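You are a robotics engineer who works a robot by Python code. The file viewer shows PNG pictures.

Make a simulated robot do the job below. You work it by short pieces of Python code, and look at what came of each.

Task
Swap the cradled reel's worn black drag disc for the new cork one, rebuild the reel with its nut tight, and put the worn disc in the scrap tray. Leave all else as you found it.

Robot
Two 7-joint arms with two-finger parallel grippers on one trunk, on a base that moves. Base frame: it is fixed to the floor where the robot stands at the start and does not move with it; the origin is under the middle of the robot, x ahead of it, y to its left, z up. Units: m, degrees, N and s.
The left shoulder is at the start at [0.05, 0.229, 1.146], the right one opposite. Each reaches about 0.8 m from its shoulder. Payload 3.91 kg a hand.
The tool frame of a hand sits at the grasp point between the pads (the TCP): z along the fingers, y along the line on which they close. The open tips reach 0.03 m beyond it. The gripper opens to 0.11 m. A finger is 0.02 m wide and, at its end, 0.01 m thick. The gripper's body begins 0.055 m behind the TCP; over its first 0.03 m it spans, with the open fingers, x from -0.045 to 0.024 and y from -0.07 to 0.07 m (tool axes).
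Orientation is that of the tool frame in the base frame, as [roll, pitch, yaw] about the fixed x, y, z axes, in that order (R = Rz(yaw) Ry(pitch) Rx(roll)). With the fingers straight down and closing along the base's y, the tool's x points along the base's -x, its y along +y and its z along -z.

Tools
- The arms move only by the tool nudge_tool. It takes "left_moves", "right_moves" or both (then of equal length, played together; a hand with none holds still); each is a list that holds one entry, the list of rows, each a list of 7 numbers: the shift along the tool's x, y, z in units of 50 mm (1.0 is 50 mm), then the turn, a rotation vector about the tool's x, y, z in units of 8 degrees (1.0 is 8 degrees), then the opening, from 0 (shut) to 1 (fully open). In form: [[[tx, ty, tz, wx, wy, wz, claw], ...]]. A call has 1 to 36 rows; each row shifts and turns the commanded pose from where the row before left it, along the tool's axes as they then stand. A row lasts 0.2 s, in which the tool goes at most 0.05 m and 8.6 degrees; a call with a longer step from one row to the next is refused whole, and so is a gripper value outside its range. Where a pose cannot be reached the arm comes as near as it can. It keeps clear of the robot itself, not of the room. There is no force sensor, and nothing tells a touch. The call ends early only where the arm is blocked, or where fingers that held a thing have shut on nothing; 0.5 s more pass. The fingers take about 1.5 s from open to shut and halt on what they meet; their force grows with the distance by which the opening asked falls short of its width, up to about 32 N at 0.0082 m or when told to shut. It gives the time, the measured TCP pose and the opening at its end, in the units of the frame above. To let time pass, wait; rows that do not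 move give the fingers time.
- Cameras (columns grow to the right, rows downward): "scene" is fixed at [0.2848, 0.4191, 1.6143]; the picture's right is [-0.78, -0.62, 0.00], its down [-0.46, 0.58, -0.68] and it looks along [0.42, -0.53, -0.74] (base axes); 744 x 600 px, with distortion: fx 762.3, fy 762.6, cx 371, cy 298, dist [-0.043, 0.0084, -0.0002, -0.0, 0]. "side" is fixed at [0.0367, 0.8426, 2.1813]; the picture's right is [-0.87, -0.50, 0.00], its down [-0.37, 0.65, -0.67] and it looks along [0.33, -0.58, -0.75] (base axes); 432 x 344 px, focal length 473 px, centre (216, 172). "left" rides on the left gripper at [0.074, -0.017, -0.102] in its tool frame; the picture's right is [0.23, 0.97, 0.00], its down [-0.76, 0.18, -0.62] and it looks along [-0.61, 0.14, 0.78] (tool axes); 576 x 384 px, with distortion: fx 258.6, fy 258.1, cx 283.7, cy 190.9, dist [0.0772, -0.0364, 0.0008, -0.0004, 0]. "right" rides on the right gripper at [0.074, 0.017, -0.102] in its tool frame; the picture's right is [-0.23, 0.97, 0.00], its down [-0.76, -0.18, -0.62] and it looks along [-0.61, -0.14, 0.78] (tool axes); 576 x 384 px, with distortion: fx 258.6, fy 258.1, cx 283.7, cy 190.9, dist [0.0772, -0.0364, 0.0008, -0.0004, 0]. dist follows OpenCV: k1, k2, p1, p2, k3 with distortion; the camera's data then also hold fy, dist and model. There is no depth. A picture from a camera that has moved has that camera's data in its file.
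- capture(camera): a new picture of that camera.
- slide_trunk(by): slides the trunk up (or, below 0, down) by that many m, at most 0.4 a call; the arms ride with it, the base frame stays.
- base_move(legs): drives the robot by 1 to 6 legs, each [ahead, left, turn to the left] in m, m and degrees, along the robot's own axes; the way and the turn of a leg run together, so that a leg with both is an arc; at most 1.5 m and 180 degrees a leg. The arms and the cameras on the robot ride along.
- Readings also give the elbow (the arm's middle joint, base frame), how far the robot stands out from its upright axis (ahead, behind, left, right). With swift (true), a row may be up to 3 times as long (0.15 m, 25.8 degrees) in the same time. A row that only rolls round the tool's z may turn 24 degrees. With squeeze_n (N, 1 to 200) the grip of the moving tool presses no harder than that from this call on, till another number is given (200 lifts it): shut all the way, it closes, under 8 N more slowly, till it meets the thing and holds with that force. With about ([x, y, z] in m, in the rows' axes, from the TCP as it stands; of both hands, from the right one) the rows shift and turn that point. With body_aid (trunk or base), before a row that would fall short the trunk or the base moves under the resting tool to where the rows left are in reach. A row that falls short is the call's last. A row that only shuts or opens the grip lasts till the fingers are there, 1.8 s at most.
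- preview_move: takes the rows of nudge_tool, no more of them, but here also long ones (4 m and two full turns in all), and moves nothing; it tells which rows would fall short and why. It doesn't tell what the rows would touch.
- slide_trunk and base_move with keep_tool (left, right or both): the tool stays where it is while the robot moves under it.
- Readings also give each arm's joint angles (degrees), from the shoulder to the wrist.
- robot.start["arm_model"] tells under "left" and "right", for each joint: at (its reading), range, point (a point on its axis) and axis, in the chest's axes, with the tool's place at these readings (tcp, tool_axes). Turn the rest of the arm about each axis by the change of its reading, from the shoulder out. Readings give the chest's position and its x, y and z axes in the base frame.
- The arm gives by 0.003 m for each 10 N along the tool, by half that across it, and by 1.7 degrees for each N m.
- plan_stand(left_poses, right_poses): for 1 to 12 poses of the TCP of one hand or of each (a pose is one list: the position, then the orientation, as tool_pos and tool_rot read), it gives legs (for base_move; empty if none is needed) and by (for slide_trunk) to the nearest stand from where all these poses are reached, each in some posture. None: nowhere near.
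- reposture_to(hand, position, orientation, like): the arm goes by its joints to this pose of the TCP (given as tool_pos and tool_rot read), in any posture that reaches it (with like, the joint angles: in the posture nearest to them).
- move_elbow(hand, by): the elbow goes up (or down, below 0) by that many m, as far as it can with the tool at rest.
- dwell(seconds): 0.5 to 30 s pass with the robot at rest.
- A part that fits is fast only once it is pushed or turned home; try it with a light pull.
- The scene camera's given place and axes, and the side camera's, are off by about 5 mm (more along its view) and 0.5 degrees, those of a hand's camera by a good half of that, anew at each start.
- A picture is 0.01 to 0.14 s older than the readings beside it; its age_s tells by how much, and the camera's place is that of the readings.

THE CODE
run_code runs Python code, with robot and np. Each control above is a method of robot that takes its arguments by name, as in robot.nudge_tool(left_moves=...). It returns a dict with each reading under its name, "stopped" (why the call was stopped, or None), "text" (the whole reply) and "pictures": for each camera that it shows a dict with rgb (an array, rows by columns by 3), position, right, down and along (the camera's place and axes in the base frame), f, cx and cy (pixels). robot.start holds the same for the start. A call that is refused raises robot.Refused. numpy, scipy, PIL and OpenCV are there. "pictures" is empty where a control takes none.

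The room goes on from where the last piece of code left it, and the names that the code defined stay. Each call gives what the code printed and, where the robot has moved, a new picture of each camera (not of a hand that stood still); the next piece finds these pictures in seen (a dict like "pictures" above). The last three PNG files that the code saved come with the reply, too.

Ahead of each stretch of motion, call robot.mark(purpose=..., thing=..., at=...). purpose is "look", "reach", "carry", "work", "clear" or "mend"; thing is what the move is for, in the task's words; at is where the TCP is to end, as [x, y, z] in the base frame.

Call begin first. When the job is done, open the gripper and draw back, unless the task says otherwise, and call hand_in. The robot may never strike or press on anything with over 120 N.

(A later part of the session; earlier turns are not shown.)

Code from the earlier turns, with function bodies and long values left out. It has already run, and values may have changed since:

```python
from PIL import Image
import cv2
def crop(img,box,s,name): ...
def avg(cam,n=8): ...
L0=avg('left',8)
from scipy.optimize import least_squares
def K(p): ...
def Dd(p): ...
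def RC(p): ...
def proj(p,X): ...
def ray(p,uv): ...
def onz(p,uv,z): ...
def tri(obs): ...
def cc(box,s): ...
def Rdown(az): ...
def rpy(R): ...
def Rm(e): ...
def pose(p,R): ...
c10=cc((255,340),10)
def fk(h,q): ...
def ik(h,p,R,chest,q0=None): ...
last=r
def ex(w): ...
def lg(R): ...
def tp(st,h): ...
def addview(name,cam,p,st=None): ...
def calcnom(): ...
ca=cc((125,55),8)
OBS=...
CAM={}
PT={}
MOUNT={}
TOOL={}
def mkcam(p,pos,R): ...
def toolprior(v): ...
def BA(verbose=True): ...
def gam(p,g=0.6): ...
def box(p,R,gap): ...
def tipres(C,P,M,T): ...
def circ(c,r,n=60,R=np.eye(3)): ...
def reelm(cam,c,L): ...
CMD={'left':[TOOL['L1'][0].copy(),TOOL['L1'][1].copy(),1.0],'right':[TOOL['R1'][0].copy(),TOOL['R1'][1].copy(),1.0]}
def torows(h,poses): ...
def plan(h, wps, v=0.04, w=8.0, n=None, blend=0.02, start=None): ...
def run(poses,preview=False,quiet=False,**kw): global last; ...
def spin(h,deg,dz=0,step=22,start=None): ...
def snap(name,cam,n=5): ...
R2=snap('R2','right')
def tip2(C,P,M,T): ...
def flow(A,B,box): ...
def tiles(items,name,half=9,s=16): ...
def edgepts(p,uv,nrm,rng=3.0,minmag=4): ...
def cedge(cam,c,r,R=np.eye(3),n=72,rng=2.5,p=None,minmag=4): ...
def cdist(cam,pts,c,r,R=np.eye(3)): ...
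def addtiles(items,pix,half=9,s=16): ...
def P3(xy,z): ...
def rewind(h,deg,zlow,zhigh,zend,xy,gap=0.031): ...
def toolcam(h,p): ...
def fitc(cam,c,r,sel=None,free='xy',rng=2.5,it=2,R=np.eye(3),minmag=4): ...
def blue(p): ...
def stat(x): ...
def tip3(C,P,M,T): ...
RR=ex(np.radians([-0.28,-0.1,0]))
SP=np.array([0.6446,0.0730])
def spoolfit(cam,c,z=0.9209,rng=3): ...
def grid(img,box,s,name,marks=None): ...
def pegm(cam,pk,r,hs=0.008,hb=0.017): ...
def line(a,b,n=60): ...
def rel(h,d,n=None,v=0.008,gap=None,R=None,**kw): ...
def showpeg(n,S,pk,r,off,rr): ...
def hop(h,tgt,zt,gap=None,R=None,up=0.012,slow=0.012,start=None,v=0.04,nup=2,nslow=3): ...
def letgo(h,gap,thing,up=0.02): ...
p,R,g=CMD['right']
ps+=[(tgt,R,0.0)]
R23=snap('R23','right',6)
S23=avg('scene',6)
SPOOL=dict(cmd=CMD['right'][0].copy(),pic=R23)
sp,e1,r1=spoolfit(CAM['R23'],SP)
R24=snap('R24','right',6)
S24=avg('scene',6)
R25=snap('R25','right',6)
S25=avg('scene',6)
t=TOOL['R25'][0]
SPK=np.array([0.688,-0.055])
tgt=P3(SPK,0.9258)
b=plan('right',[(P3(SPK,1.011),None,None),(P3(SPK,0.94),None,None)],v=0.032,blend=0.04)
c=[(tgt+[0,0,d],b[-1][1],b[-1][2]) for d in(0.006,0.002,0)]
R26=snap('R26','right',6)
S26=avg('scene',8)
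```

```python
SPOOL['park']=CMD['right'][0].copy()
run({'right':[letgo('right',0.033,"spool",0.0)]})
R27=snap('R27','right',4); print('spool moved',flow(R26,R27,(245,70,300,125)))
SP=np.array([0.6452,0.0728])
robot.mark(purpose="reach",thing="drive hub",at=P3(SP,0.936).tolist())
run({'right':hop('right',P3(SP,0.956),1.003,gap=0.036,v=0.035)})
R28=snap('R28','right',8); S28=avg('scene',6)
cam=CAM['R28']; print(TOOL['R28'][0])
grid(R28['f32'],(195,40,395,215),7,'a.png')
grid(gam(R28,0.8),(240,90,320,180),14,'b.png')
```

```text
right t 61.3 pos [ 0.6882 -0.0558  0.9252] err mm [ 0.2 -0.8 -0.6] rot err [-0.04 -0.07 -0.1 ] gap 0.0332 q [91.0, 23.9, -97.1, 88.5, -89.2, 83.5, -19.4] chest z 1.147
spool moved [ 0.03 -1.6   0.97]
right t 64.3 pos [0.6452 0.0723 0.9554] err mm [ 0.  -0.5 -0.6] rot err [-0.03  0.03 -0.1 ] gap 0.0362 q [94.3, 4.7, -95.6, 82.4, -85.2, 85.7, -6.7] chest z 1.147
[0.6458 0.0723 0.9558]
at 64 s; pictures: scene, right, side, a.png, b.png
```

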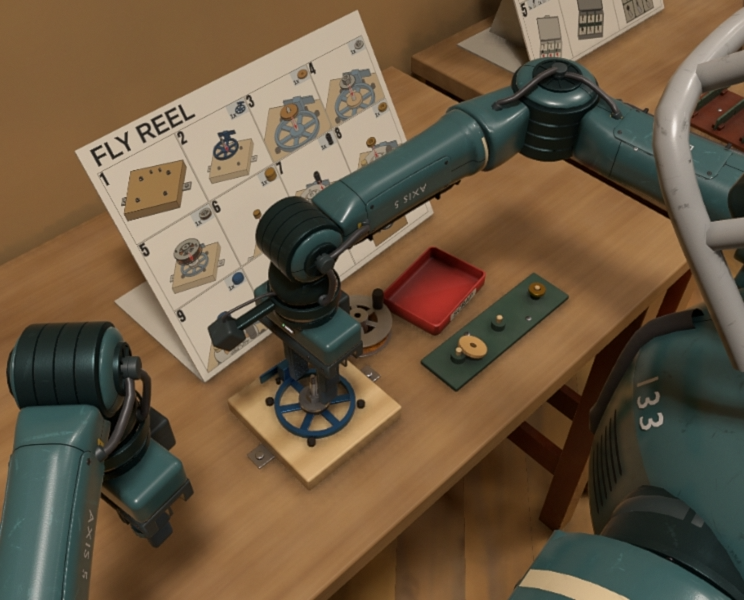

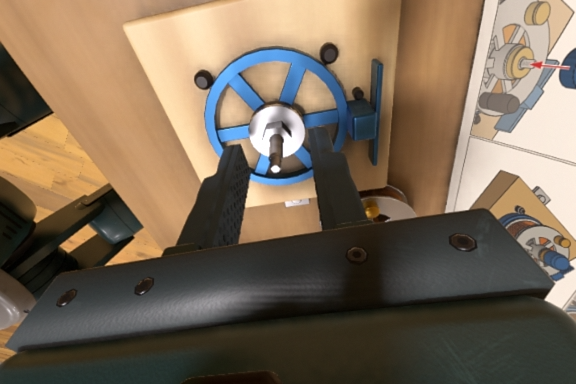

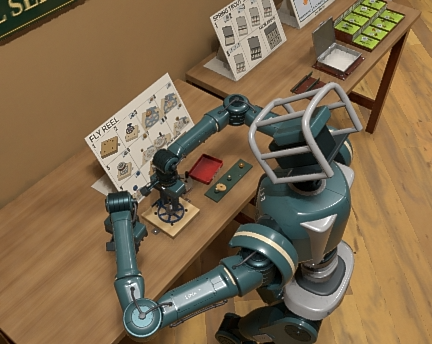

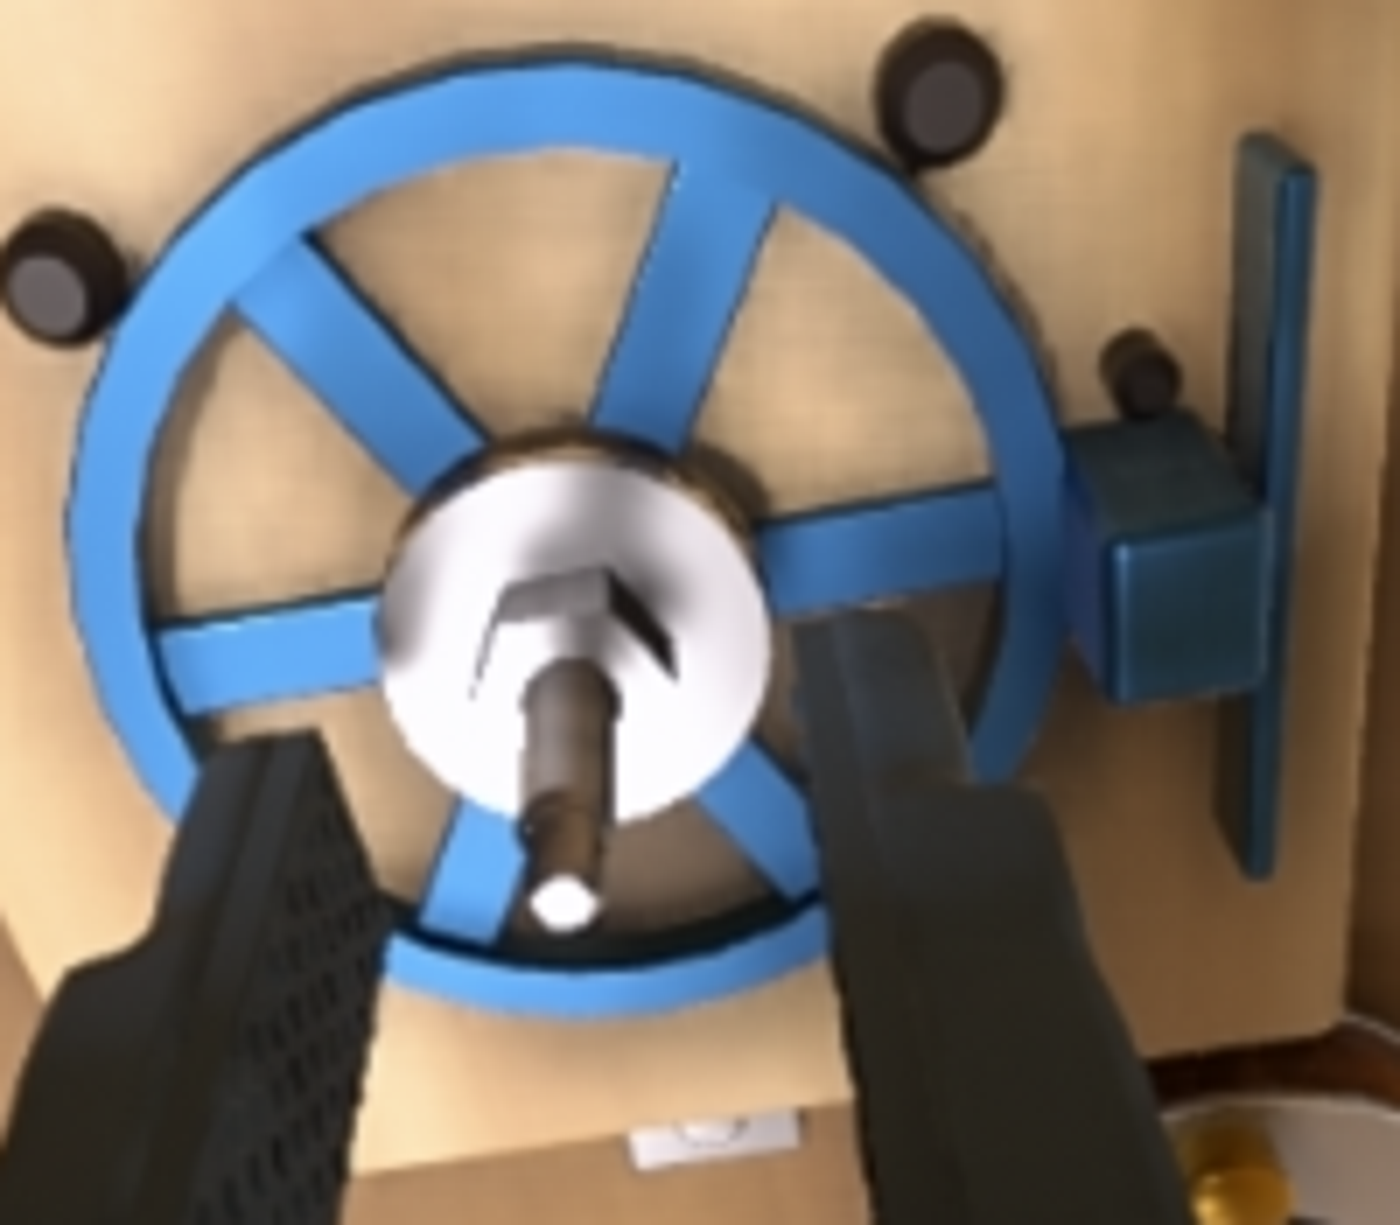

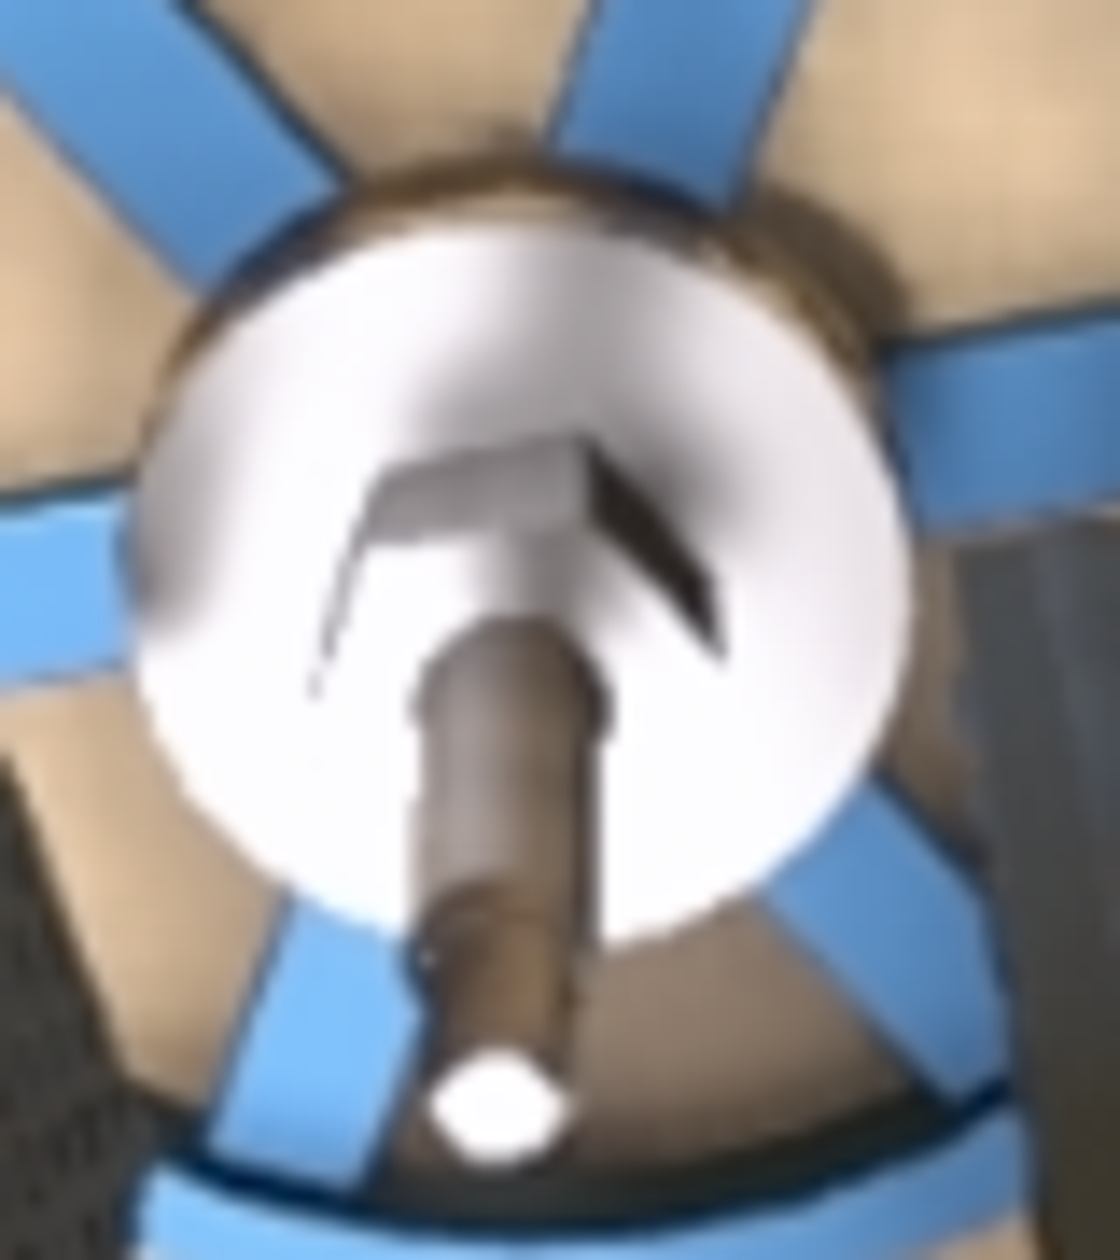

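```python
TB=[]
items=[('R28','k2'),('R28','k4'),('R26','k4'),('R26','c1'),('R26','c2'),('R26','peg1'),('R26','cork'),('R25','k2'),('R25','k4')]
tiles(items,'a.png')
c14=cc((240,90),14); c7=cc((195,40),7)
for nm,a,b in(('f1',c7(305,229),c10(528,905)),('f2',c7(675,158),c10(268,738)),('f3',c7(780,205),c10(247,660)),('stem',c7(1112,543),c10(280,303)),('tip',c14(498,1108),c10(579,362))):
    print(nm,tri([(cam,a),(CAM['S0'],b)]))
fr,e1,r1=fitc(cam,[0.645,0.0728,0.8953],0.045,free='xyr',sel=lambda a,e:(e[:,1]>105)&(e[:,0]<225)|(e[:,1]>175)&(e[:,0]>252)&(e[:,0]<310)|(e[:,0]>338)&(e[:,1]>128),rng=3); print('frame',fr,r1)
fi,e2,r1=fitc(cam,fr[:3],0.0392,free='xyr',sel=lambda a,e:(e[:,1]<105),rng=3); print('frame in',fi,r1)
pl,e3,r1=fitc(cam,[fr[0],fr[1],0.9025],0.017,free='zr',rng=3); print('plate',pl,r1)
pl,e3,r1=fitc(cam,pl[:3],pl[3],free='xzr',rng=2); print('plate',pl,r1)
for z in(0.909,0.911):
    H=np.array([onz(cam,c14(*u),z) for u in((312,697),(725,660),(363,545),(590,515))]); print(z,H[:2].mean(0),np.linalg.norm(H[0]-H[1]),np.degrees(np.arctan2(*(H[1]-H[0])[1::-1])),np.degrees(np.arctan2(*(H[3]-H[2])[1::-1])))
for z in(0.942,0.944): print(onz(cam,c14(498,1108),z))
grid(R28['f32'],(195,40,395,215),7,'b.png',[e1,e2,e3])
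```

```text
f1 (array([0.6321, 0.1053, 0.8851]), [array([0.5, 6.9]), array([-2.9,  2. ])])
f2 (array([0.6659, 0.1055, 0.8908]), [array([ 0. , -0.7]), array([ 0.3, -0.2])])
f3 (array([0.6732, 0.1004, 0.8941]), [array([ 0. , -1.3]), array([ 0.5, -0.3])])
stem (array([0.6908, 0.074 , 0.918 ]), [array([0. , 0.1]), array([-0.,  0.])])
tip (array([0.6452, 0.0724, 0.9434]), [array([-0., -0.]), array([ 0., -0.])])
frame [0.6447 0.0715 0.8953 0.0464] 0.0798668840179911
frame in [0.6448 0.0714 0.8953 0.0404] 0.0996468051018031
plate [0.6447 0.0715 0.9017 0.018 ] 0.11929677938368446
plate [0.6448 0.0715 0.9018 0.018 ] 0.095090321866146
0.909 [0.6451 0.0719 0.909 ] 0.018317784571971713 -13.508724520570409 -11.081809424627911
0.911 [0.6455 0.0729 0.911 ] 0.01806541660029662 -13.508724520570489 -11.08180942462785
[0.6448 0.0715 0.942 ]
[0.6453 0.0727 0.944 ]
at 64 s; pictures: a.png, b.png
```

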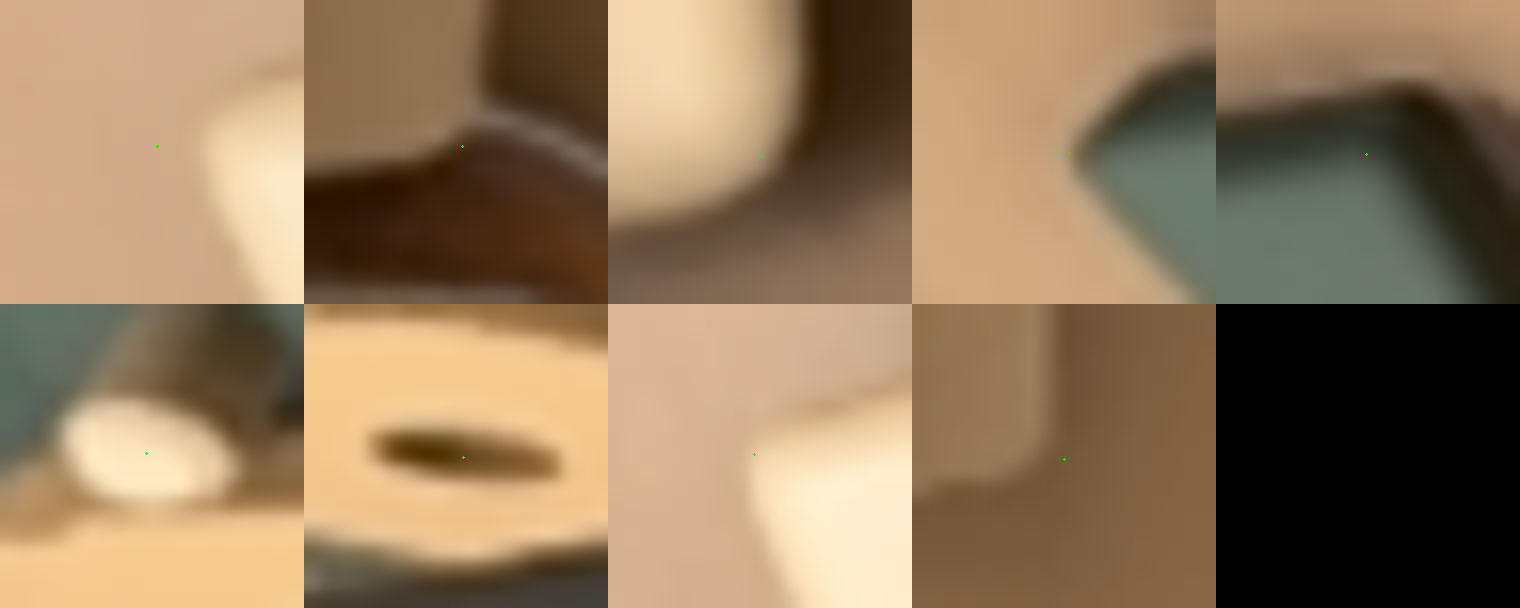

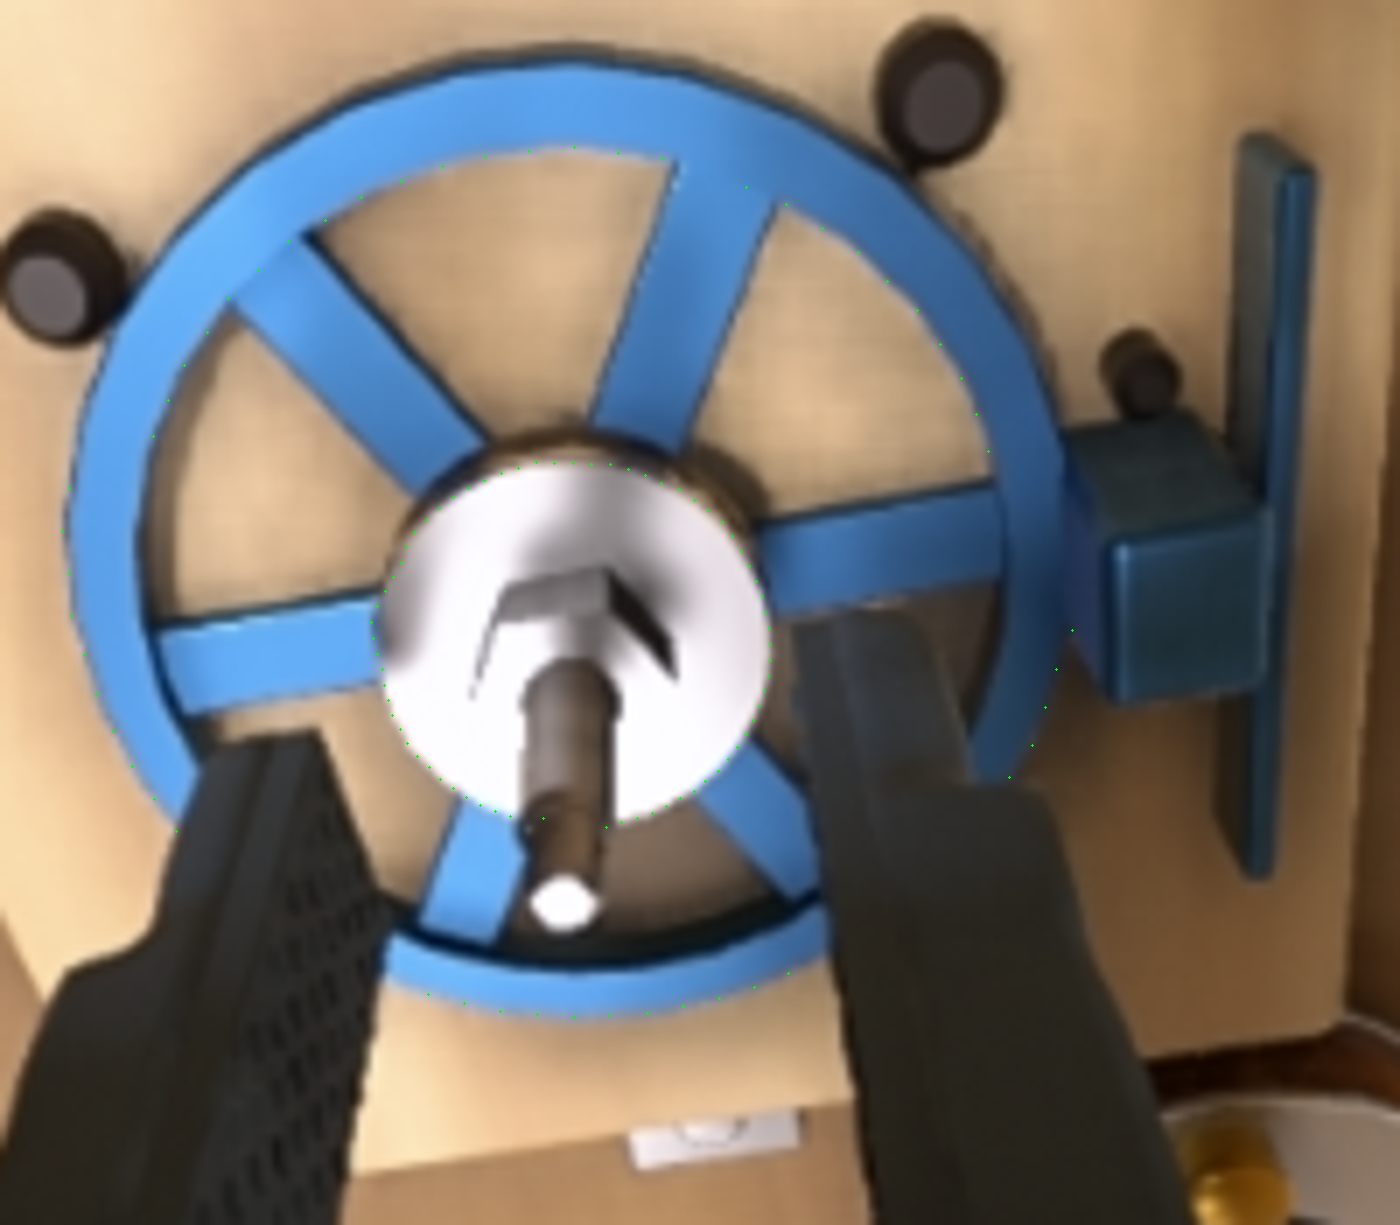

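```python
addtiles(items,[(196,130),(472,140),None,(1076,158),(1386,150),(148,452),(464,455),(745,456),(1052,474)])
OBS['tip']={'R28':c14(498,1108),'S0':c10(579,362)}; OBS['stem']={'R28':c7(1112,543),'S0':c10(280,303)}
OBS['peg3']['R21']=cc((235,100),13)(559,715)
OBS['screw']={'R18':cc((185,0),7)(381,525),'R1':ca(555,240),'R21':(229.5,83.5)}
BA(False); print({k:PT[k] for k in('tip','stem','peg1','peg2','peg3','cork','k1','c1')},{n:TOOL[n][0] for n in('R28','R26','R21')},MOUNT['right'][0])
cam=CAM['R28']; SC=mkcam(S26,CAM['S0']['position'],RC(CAM['S0']))
def scam(S): return mkcam(S,CAM['S0']['position'],RC(CAM['S0']))
def joint(sets,c,r):
    s=least_squares(lambda x:np.concatenate([cdist(cm,e,x[:3],x[3]) for cm,e in sets]),np.r_[c,r],x_scale=.001,loss='cauchy',f_scale=0.3); return s.x,np.median(np.abs(s.fun))
_,es1,_=fitc(SC,[0.645,0.0724,0.896],0.0402,free='xyr',sel=lambda a,e:e[:,1]>402,rng=2)
_,es2,_=fitc(SC,[0.645,0.0724,0.896],0.046,free='xyr',sel=lambda a,e:e[:,1]<398,rng=2)
_,es3,_=fitc(SC,[0.645,0.0724,0.903],0.018,free='xyr',sel=lambda a,e:e[:,1]<400,rng=2)
s=least_squares(lambda x:np.r_[cdist(cam,e1,x[:3],x[3]),cdist(cam,e2,x[:3],x[4]),cdist(SC,es2,x[:3],x[3]),cdist(SC,es1,x[:3],x[4]),cdist(cam,e3,P3(x,x[5]),x[6]),cdist(SC,es3,P3(x,x[5]),x[6])],[0.645,0.0724,0.896,0.046,0.04,0.903,0.018],x_scale=.001,loss='cauchy',f_scale=0.3); print(s.x,np.median(np.abs(s.fun)))
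FR=s.x
for z in(0.909,0.911):
    H=np.array([onz(cam,c14(*u),z) for u in((312,697),(725,660),(363,545),(590,515))]); print(z,H[:2].mean(0),np.linalg.norm(H[0]-H[1]))
def hexp(c,r,az,n=8): 
    P=[np.array(c)+r*np.array([np.cos(np.radians(az+60*i)),np.sin(np.radians(az+60*i)),0]) for i in range(7)]
    return np.vstack([line(P[i],P[i+1],n) for i in range(6)])
grid(gam(R28,0.8),(240,90,320,180),14,'b.png',[proj(cam,hexp(P3(FR,FR[5]+0.007),0.0092,-12)),(proj(cam,hexp(P3(FR,FR[5]),0.0092,-12)),(255,0,0)),proj(cam,circ(P3(FR,FR[5]-0.007),0.018)),(proj(cam,circ(P3(FR,FR[5]+0.007),0.004)),(0,0,255))])
```

```text
{'tip': array([0.6442, 0.0731, 0.9453]), 'stem': array([0.6895, 0.0748, 0.9201]), 'peg1': array([ 0.5611, -0.092 ,  0.8947]), 'peg2': array([ 0.5505, -0.1664,  0.8947]), 'peg3': array([ 0.5397, -0.2404,  0.8948]), 'cork': array([ 0.5539, -0.1132,  0.8884]), 'k1': array([0.5669, 0.0137, 0.8904]), 'c1': array([ 0.537 , -0.0542,  0.8763])} {'R28': array([0.6452, 0.0724, 0.9561]), 'R26': array([ 0.6878, -0.0554,  0.9259]), 'R21': array([ 0.5397, -0.2405,  0.9201])} [ 0.071   0.0192 -0.0996]
[0.6443 0.0732 0.8992 0.0456 0.0395 0.9061 0.0176] 0.16374191027882345
0.909 [0.6438 0.0716 0.909 ] 0.018445701225519147
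0.911 [0.6442 0.0726 0.911 ] 0.018193758790917784
at 64 s; pictures: b.png
```

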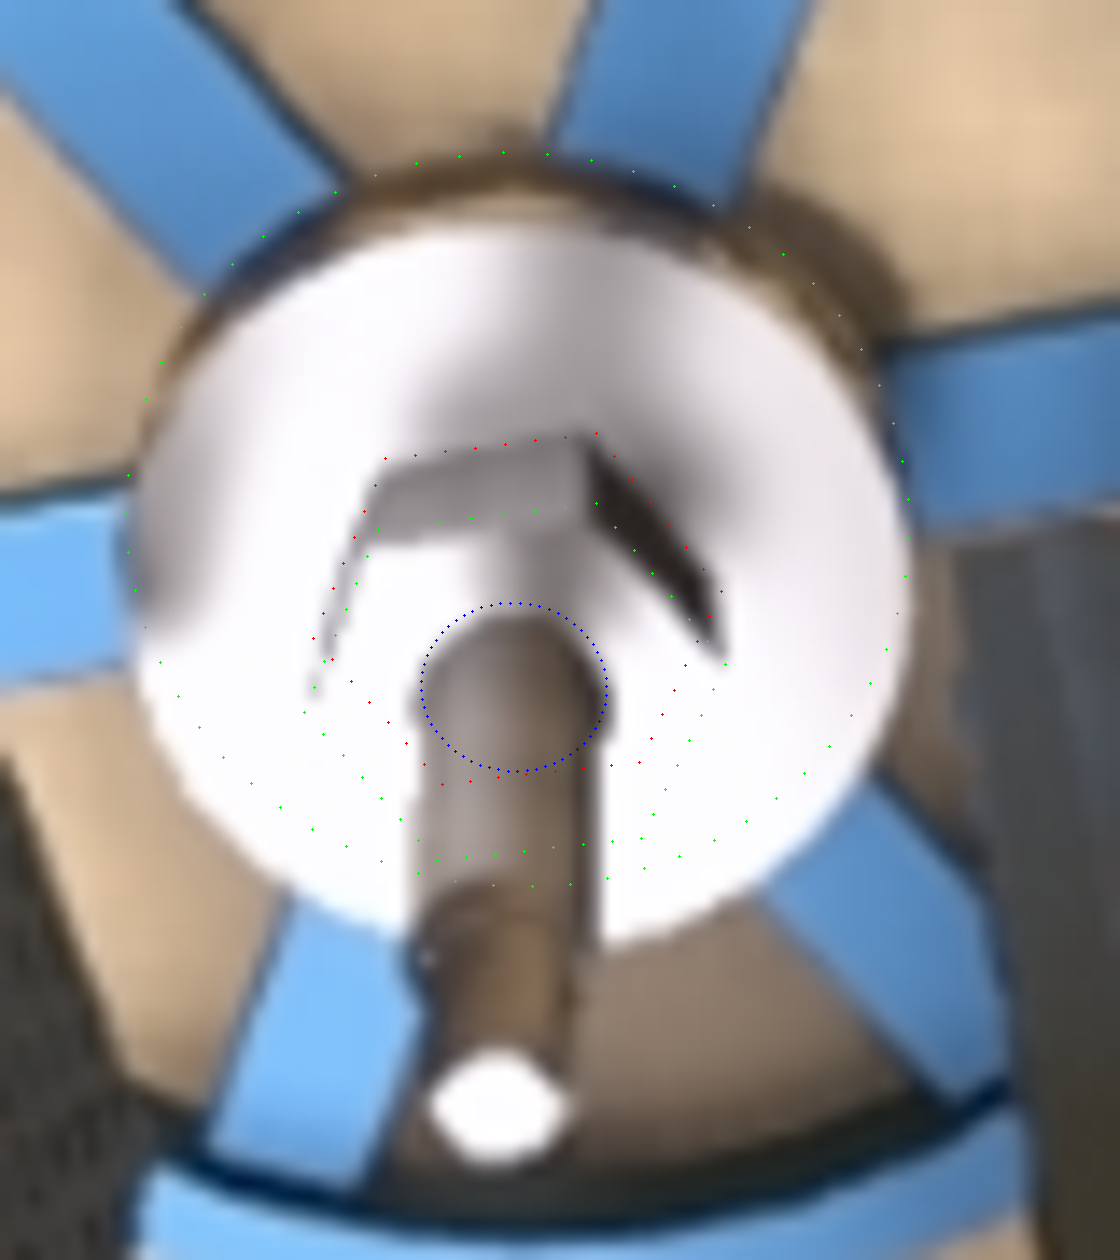

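```python
def ortho(cam,c,z,half=0.055,res=0.0001,g=0.8):
    xs=np.arange(-half,half,res); X,Y=np.meshgrid(xs,-xs); uv=proj(cam,np.stack([c[0]+X.ravel(),c[1]+Y.ravel(),np.full(X.size,z)],1)).astype(np.float32)
    return np.clip(cv2.remap(gam(cam,g).astype(np.float32),uv[:,0].reshape(X.shape),uv[:,1].reshape(X.shape),cv2.INTER_CUBIC),0,255).astype(np.uint8)
def head(cam,z,a,b): d=onz(cam,b,z)-onz(cam,a,z); return np.degrees(np.arctan2(d[1],d[0]))
print('frame spoke',head(cam,0.894,c7(160,632),c7(995,486)),head(cam,0.894,c7(190,714),c7(1000,572)))
c22=cc((195,50),8)
print('spool',head(CAM['R22'],0.9209,c22(355,598),c22(892,778))+120,head(CAM['R22'],0.9209,c22(415,808),c22(893,430))+60,head(CAM['R22'],0.9209,c22(478,865),c22(950,497))+60)
SP=np.array([0.6444,0.0729]); 
print(CMD['right'][0],TOOL['R28'][0])
tgt=P3(SP+[0,0.0003],0.9378)
ps=plan('right',[(P3(tgt,0.944),RR@Rdown(109),0.026),(tgt,None,0.025)],v=0.006,w=8)
run({'right':ps})
R29=snap('R29','right',8); S29=avg('scene',6)
cam=CAM['R29']; t=TOOL['R29'][0]
def framefit(cam,c,z=0.8988,ex=lambda e:np.zeros(len(e),bool),free='xyz'):
    x=np.array([c[0],c[1],z])
    for rng in(3,1.5):
        cu=proj(cam,x)[0]
        e1,o1=cedge(cam,x,0.0457,rng=rng); e2,o2=cedge(cam,x,0.0396,rng=rng)
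        o1&=(e1[:,1]>cu[1]-12)&~ex(e1); o2&=(e2[:,1]<cu[1]-15)&~ex(e2)
        k=len(free)
        s=least_squares(lambda y:np.r_[cdist(cam,e1[o1],np.r_[y,x[k:]],0.0457),cdist(cam,e2[o2],np.r_[y,x[k:]],0.0396)],x[:k],x_scale=.001,loss='cauchy',f_scale=0.25); x[:k]=s.x
    return x,np.vstack([e1[o1],e2[o2]]),np.median(np.abs(s.fun))
f,e,r_=framefit(CAM['R28'],SP); print('R28 frame',f,(f-TOOL['R28'][0])*1000,r_)
f,e,r_=framefit(cam,SP); print('R29 frame',f,(f-t)*1000,r_)
grid(gam(R29,0.8),(190,40,380,215),7,'b.png',[e,proj(cam,hexp(f+[0,0,0.0149],0.0092,-11)),(proj(cam,hexp(f+[0,0,0.0069],0.0092,-11)),(255,0,0))])
grid(gam(S29,0.7),(280,365,345,425),14,'c.png')
```

```text
frame spoke -8.814239061095751 -8.480318558787193
spool 80.5880200090138 80.53500331932986 81.14704391020094
[0.6452 0.0728 0.956 ] [0.6452 0.0724 0.9561]
right t 65.8 pos [0.6434 0.0736 0.9391] err mm [-1.   0.4  1.3] rot err [-0.03 -0.22 -0.2 ] gap 0.0254 q [92.3, 4.6, -96.3, 82.5, -87.3, 84.5, -31.2] chest z 1.147
R28 frame [0.6442 0.073  0.8989] [ -1.0127   0.5715 -57.2456] 0.11541522382335516
R29 frame [0.644  0.0731 0.8985] [  0.0515  -0.517  -39.7757] 0.12882725336916984
at 66 s; pictures: scene, right, side, b.png, c.png
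```

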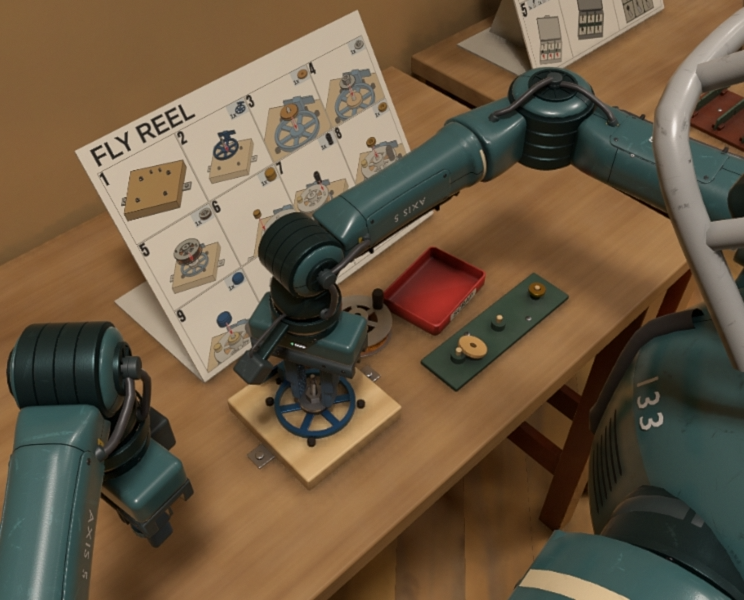

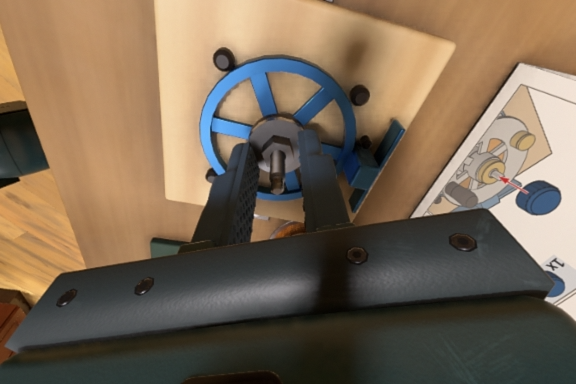

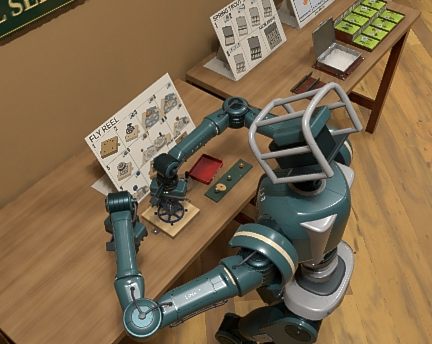

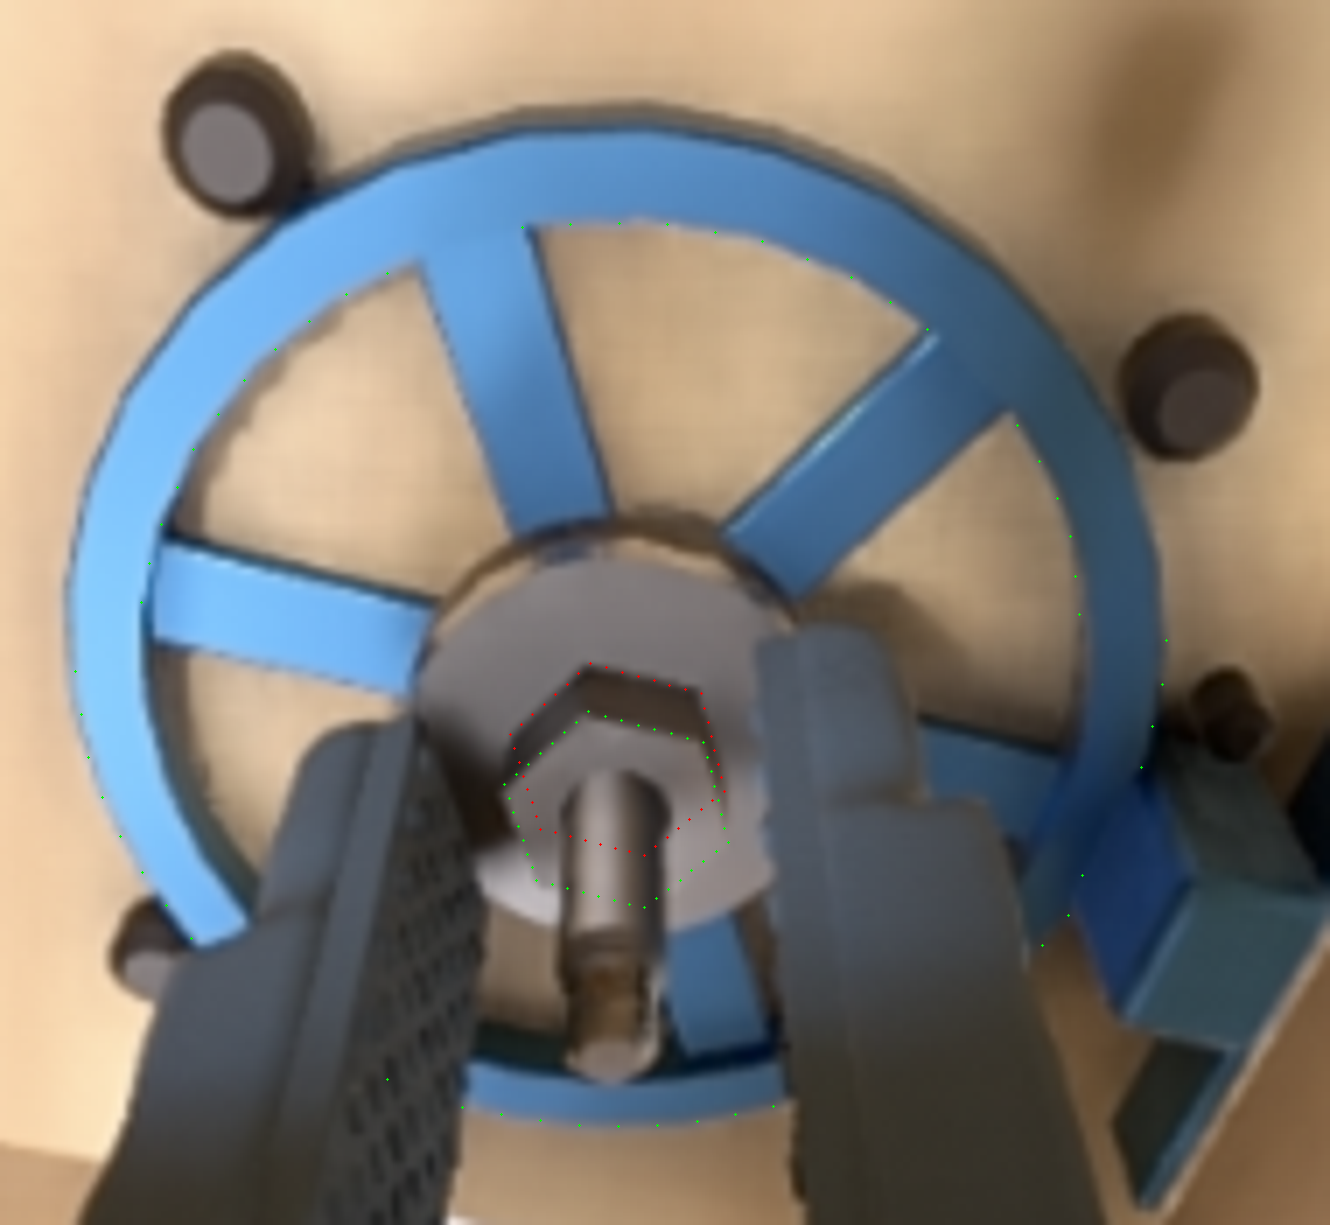

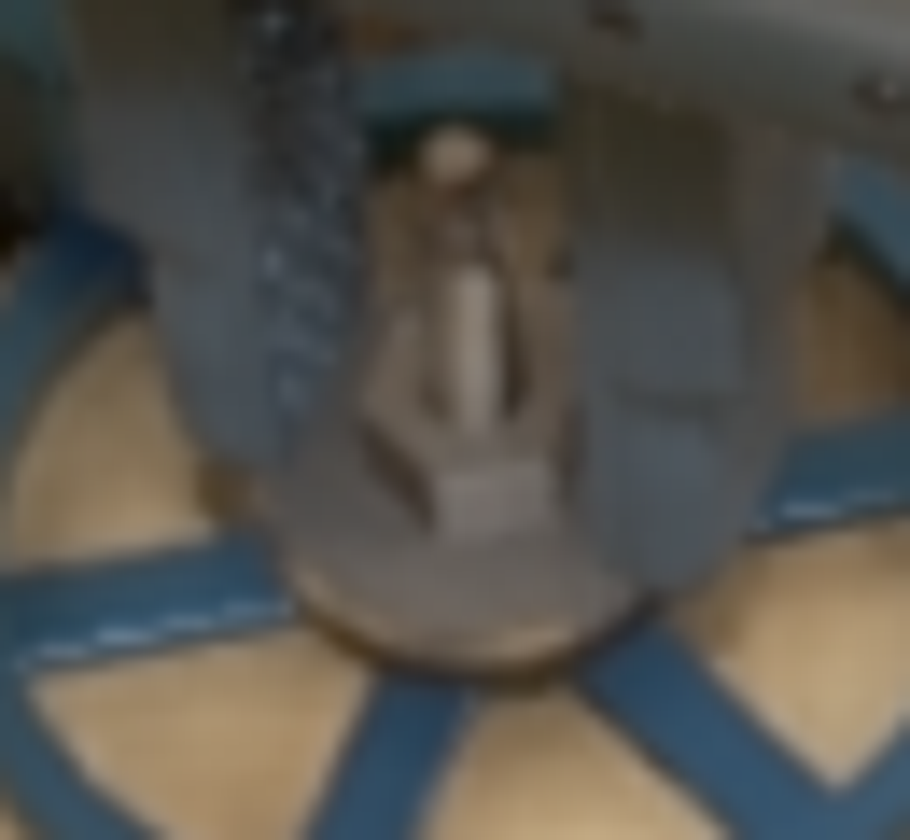

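```python
p,R,g=CMD['right']; tgt=p+[0,-0.0003,-0.0014]; R=RR@Rdown(110)
run({'right':[(tgt,R,g),(tgt,R,0.0)]},squeeze_n=16)
R30=snap('R30','right',6); S30=avg('scene',4)
HUB=dict(cmd=CMD['right'][0].copy(),pic=R30)
f,e,r_=framefit(CAM['R30'],SP); print('frame',f,(f-TOOL['R30'][0])*1000,r_); HUB['frame']=f-TOOL['R30'][0]
if 0.014<last['right_finger_gap']<0.0175:
    robot.mark(purpose="carry",thing="drive hub",at=P3(PT['peg2'],0.922).tolist())
    rel('right',[0,0,9],n=3)
R31=snap('R31','right',6); S31=avg('scene',4)
print('ring',flow(S30,S31,(285,412,345,440)))
Image.fromarray(np.hstack([grid(gam(x,0.8),(220,90,340,210),6.5,None) for x in(R30,R31)])).save('a.png')
Image.fromarray(np.hstack([grid(gam(x,0.7),(255,350,370,455),7,None) for x in(S30,S31)])).save('b.png')
```

```text
right t 66.8 pos [0.6442 0.0735 0.9366] err mm [-0.2  0.6  0.2] rot err [-0.03 -0.22 -0.3 ] gap 0.0158 q [92.1, 4.7, -96.4, 82.4, -87.5, 84.4, -32.2] chest z 1.147
frame [0.6442 0.0732 0.8991] [ -0.4833   0.0213 -37.5262] 0.18657767675475023
right t 67.8 pos [0.6448 0.0725 0.9452] err mm [ 0.4 -0.4 -0.2] rot err [-0.03 -0.22 -0.2 ] gap 0.0157 q [92.9, 4.7, -95.7, 82.6, -86.8, 85.2, -32.2] chest z 1.147
ring [-0.02  0.02  1.  ]
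at 68 s; pictures: scene, right, side, a.png, b.png
```

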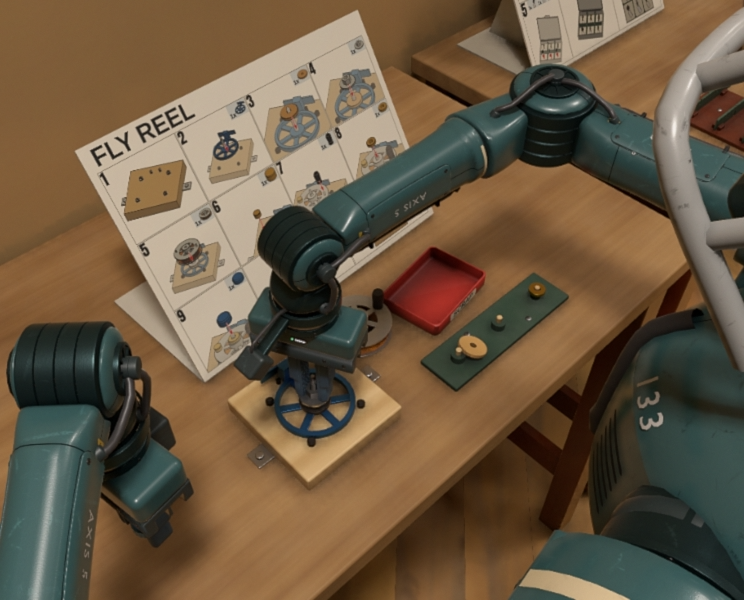

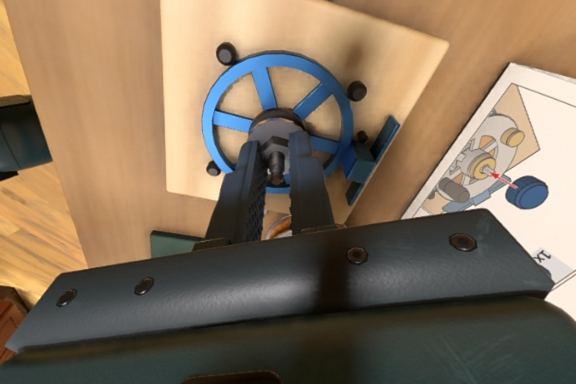

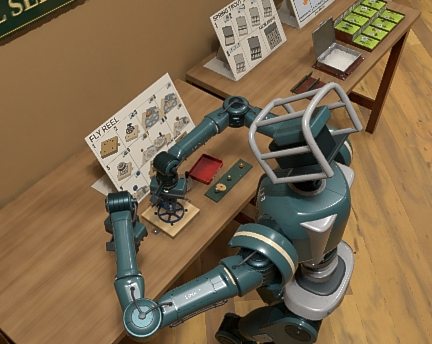

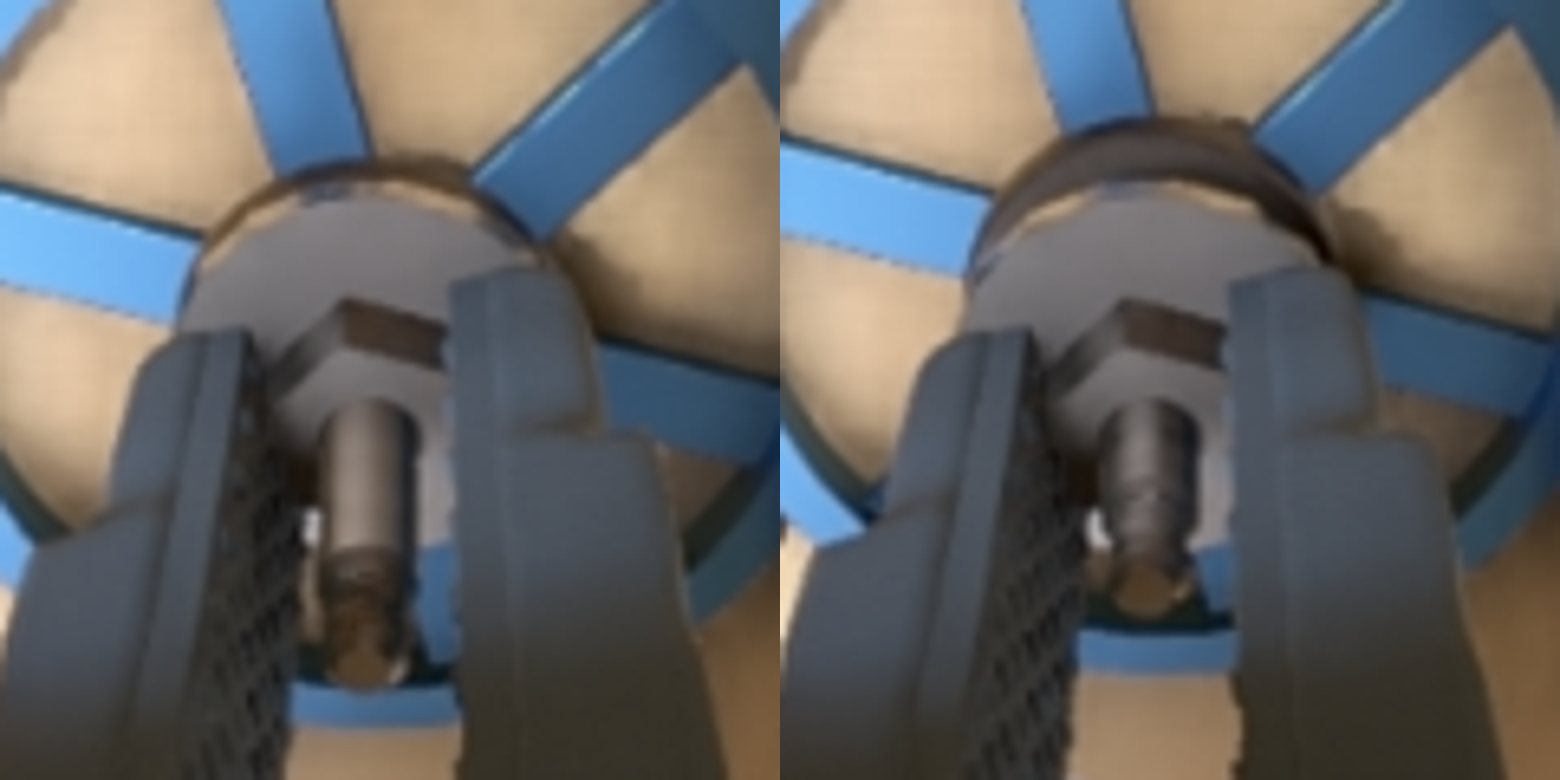

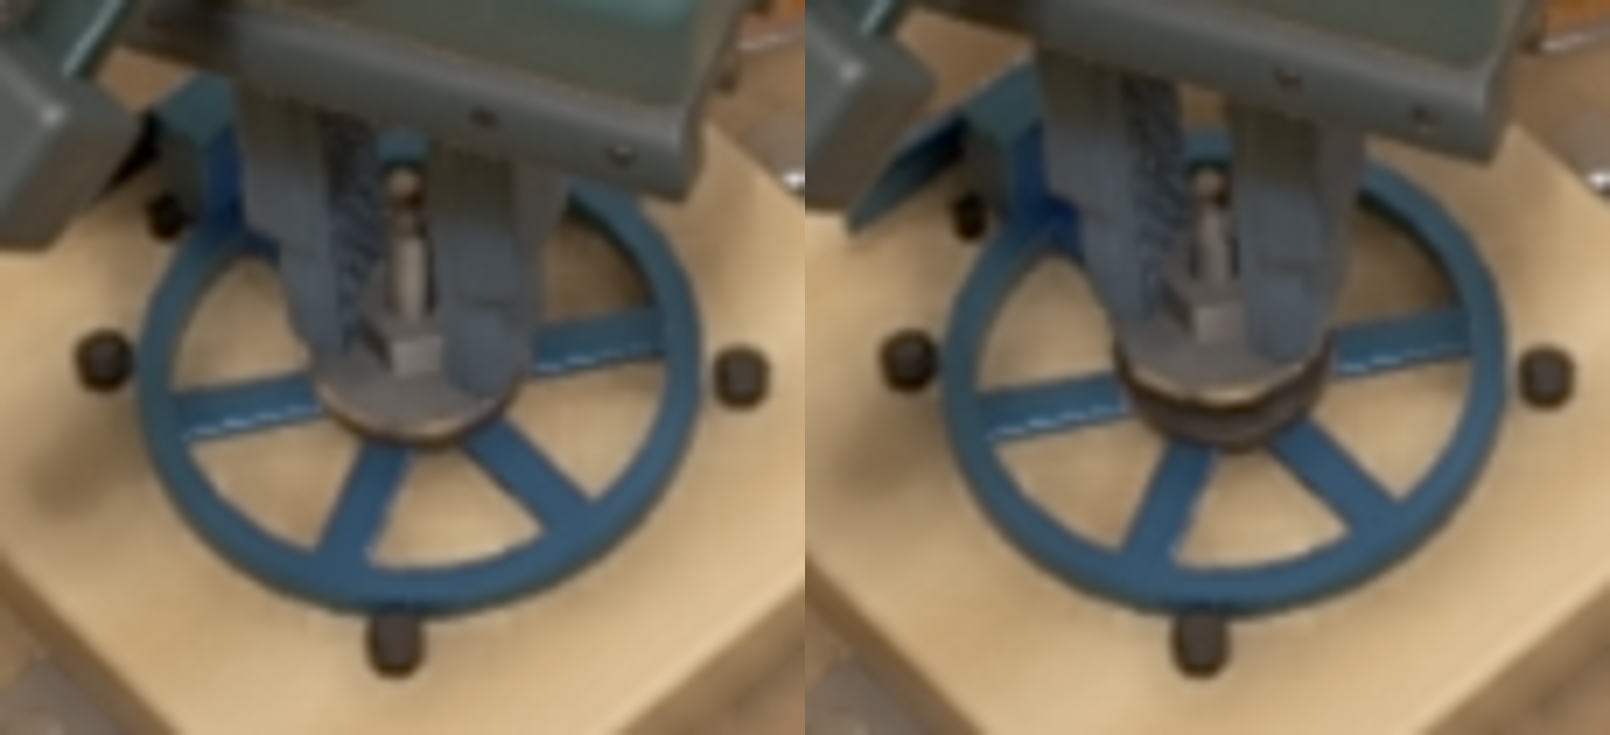

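```python
HPK=np.array([0.570,-0.023]); tgt=P3(HPK,0.9055)
robot.mark(purpose="carry",thing="drive hub",at=tgt.tolist())
p,R,g=CMD['right']
a=plan('right',[(P3(p,0.988),None,None)],n=4)
b=plan('right',[(P3(p,1.0),None,None),(P3(HPK,0.985),None,None),(P3(HPK,0.92),None,None)],v=0.032,blend=0.04,start=a[-1])
c=[(tgt+[0,0,d],b[-1][1],b[-1][2]) for d in(0.006,0.002,0)]
run({'right':a+b+c})
R32=snap('R32','right',6); S32=avg('scene',8)
print('in hand',flow(R31,R32,(262,125,288,158)),TOOL['R32'][0])
SC=scam(S32)
grid(gam(S32,0.7),(255,340,375,455),10,'b.png',[proj(SC,circ(P3(FR,z),0.018)) for z in(0.8985,0.9025)])
Image.fromarray(np.hstack([grid(gam(x,0.8),(220,90,340,210),6.5,None) for x in(R31,R32)])).save('a.png')
```

```text
right t 71.2 pos [ 0.5693 -0.0246  0.9048] err mm [-0.7 -1.6 -0.7] rot err [-0.03 -0.22 -0.2 ] gap 0.0157 q [90.2, 24.3, -100.0, 112.3, -94.0, 81.1, -21.4] chest z 1.1469
in hand [-0.81 -0.07  0.86] [ 0.569  -0.0246  0.9053]
at 71 s; pictures: scene, right, side, b.png, a.png
```

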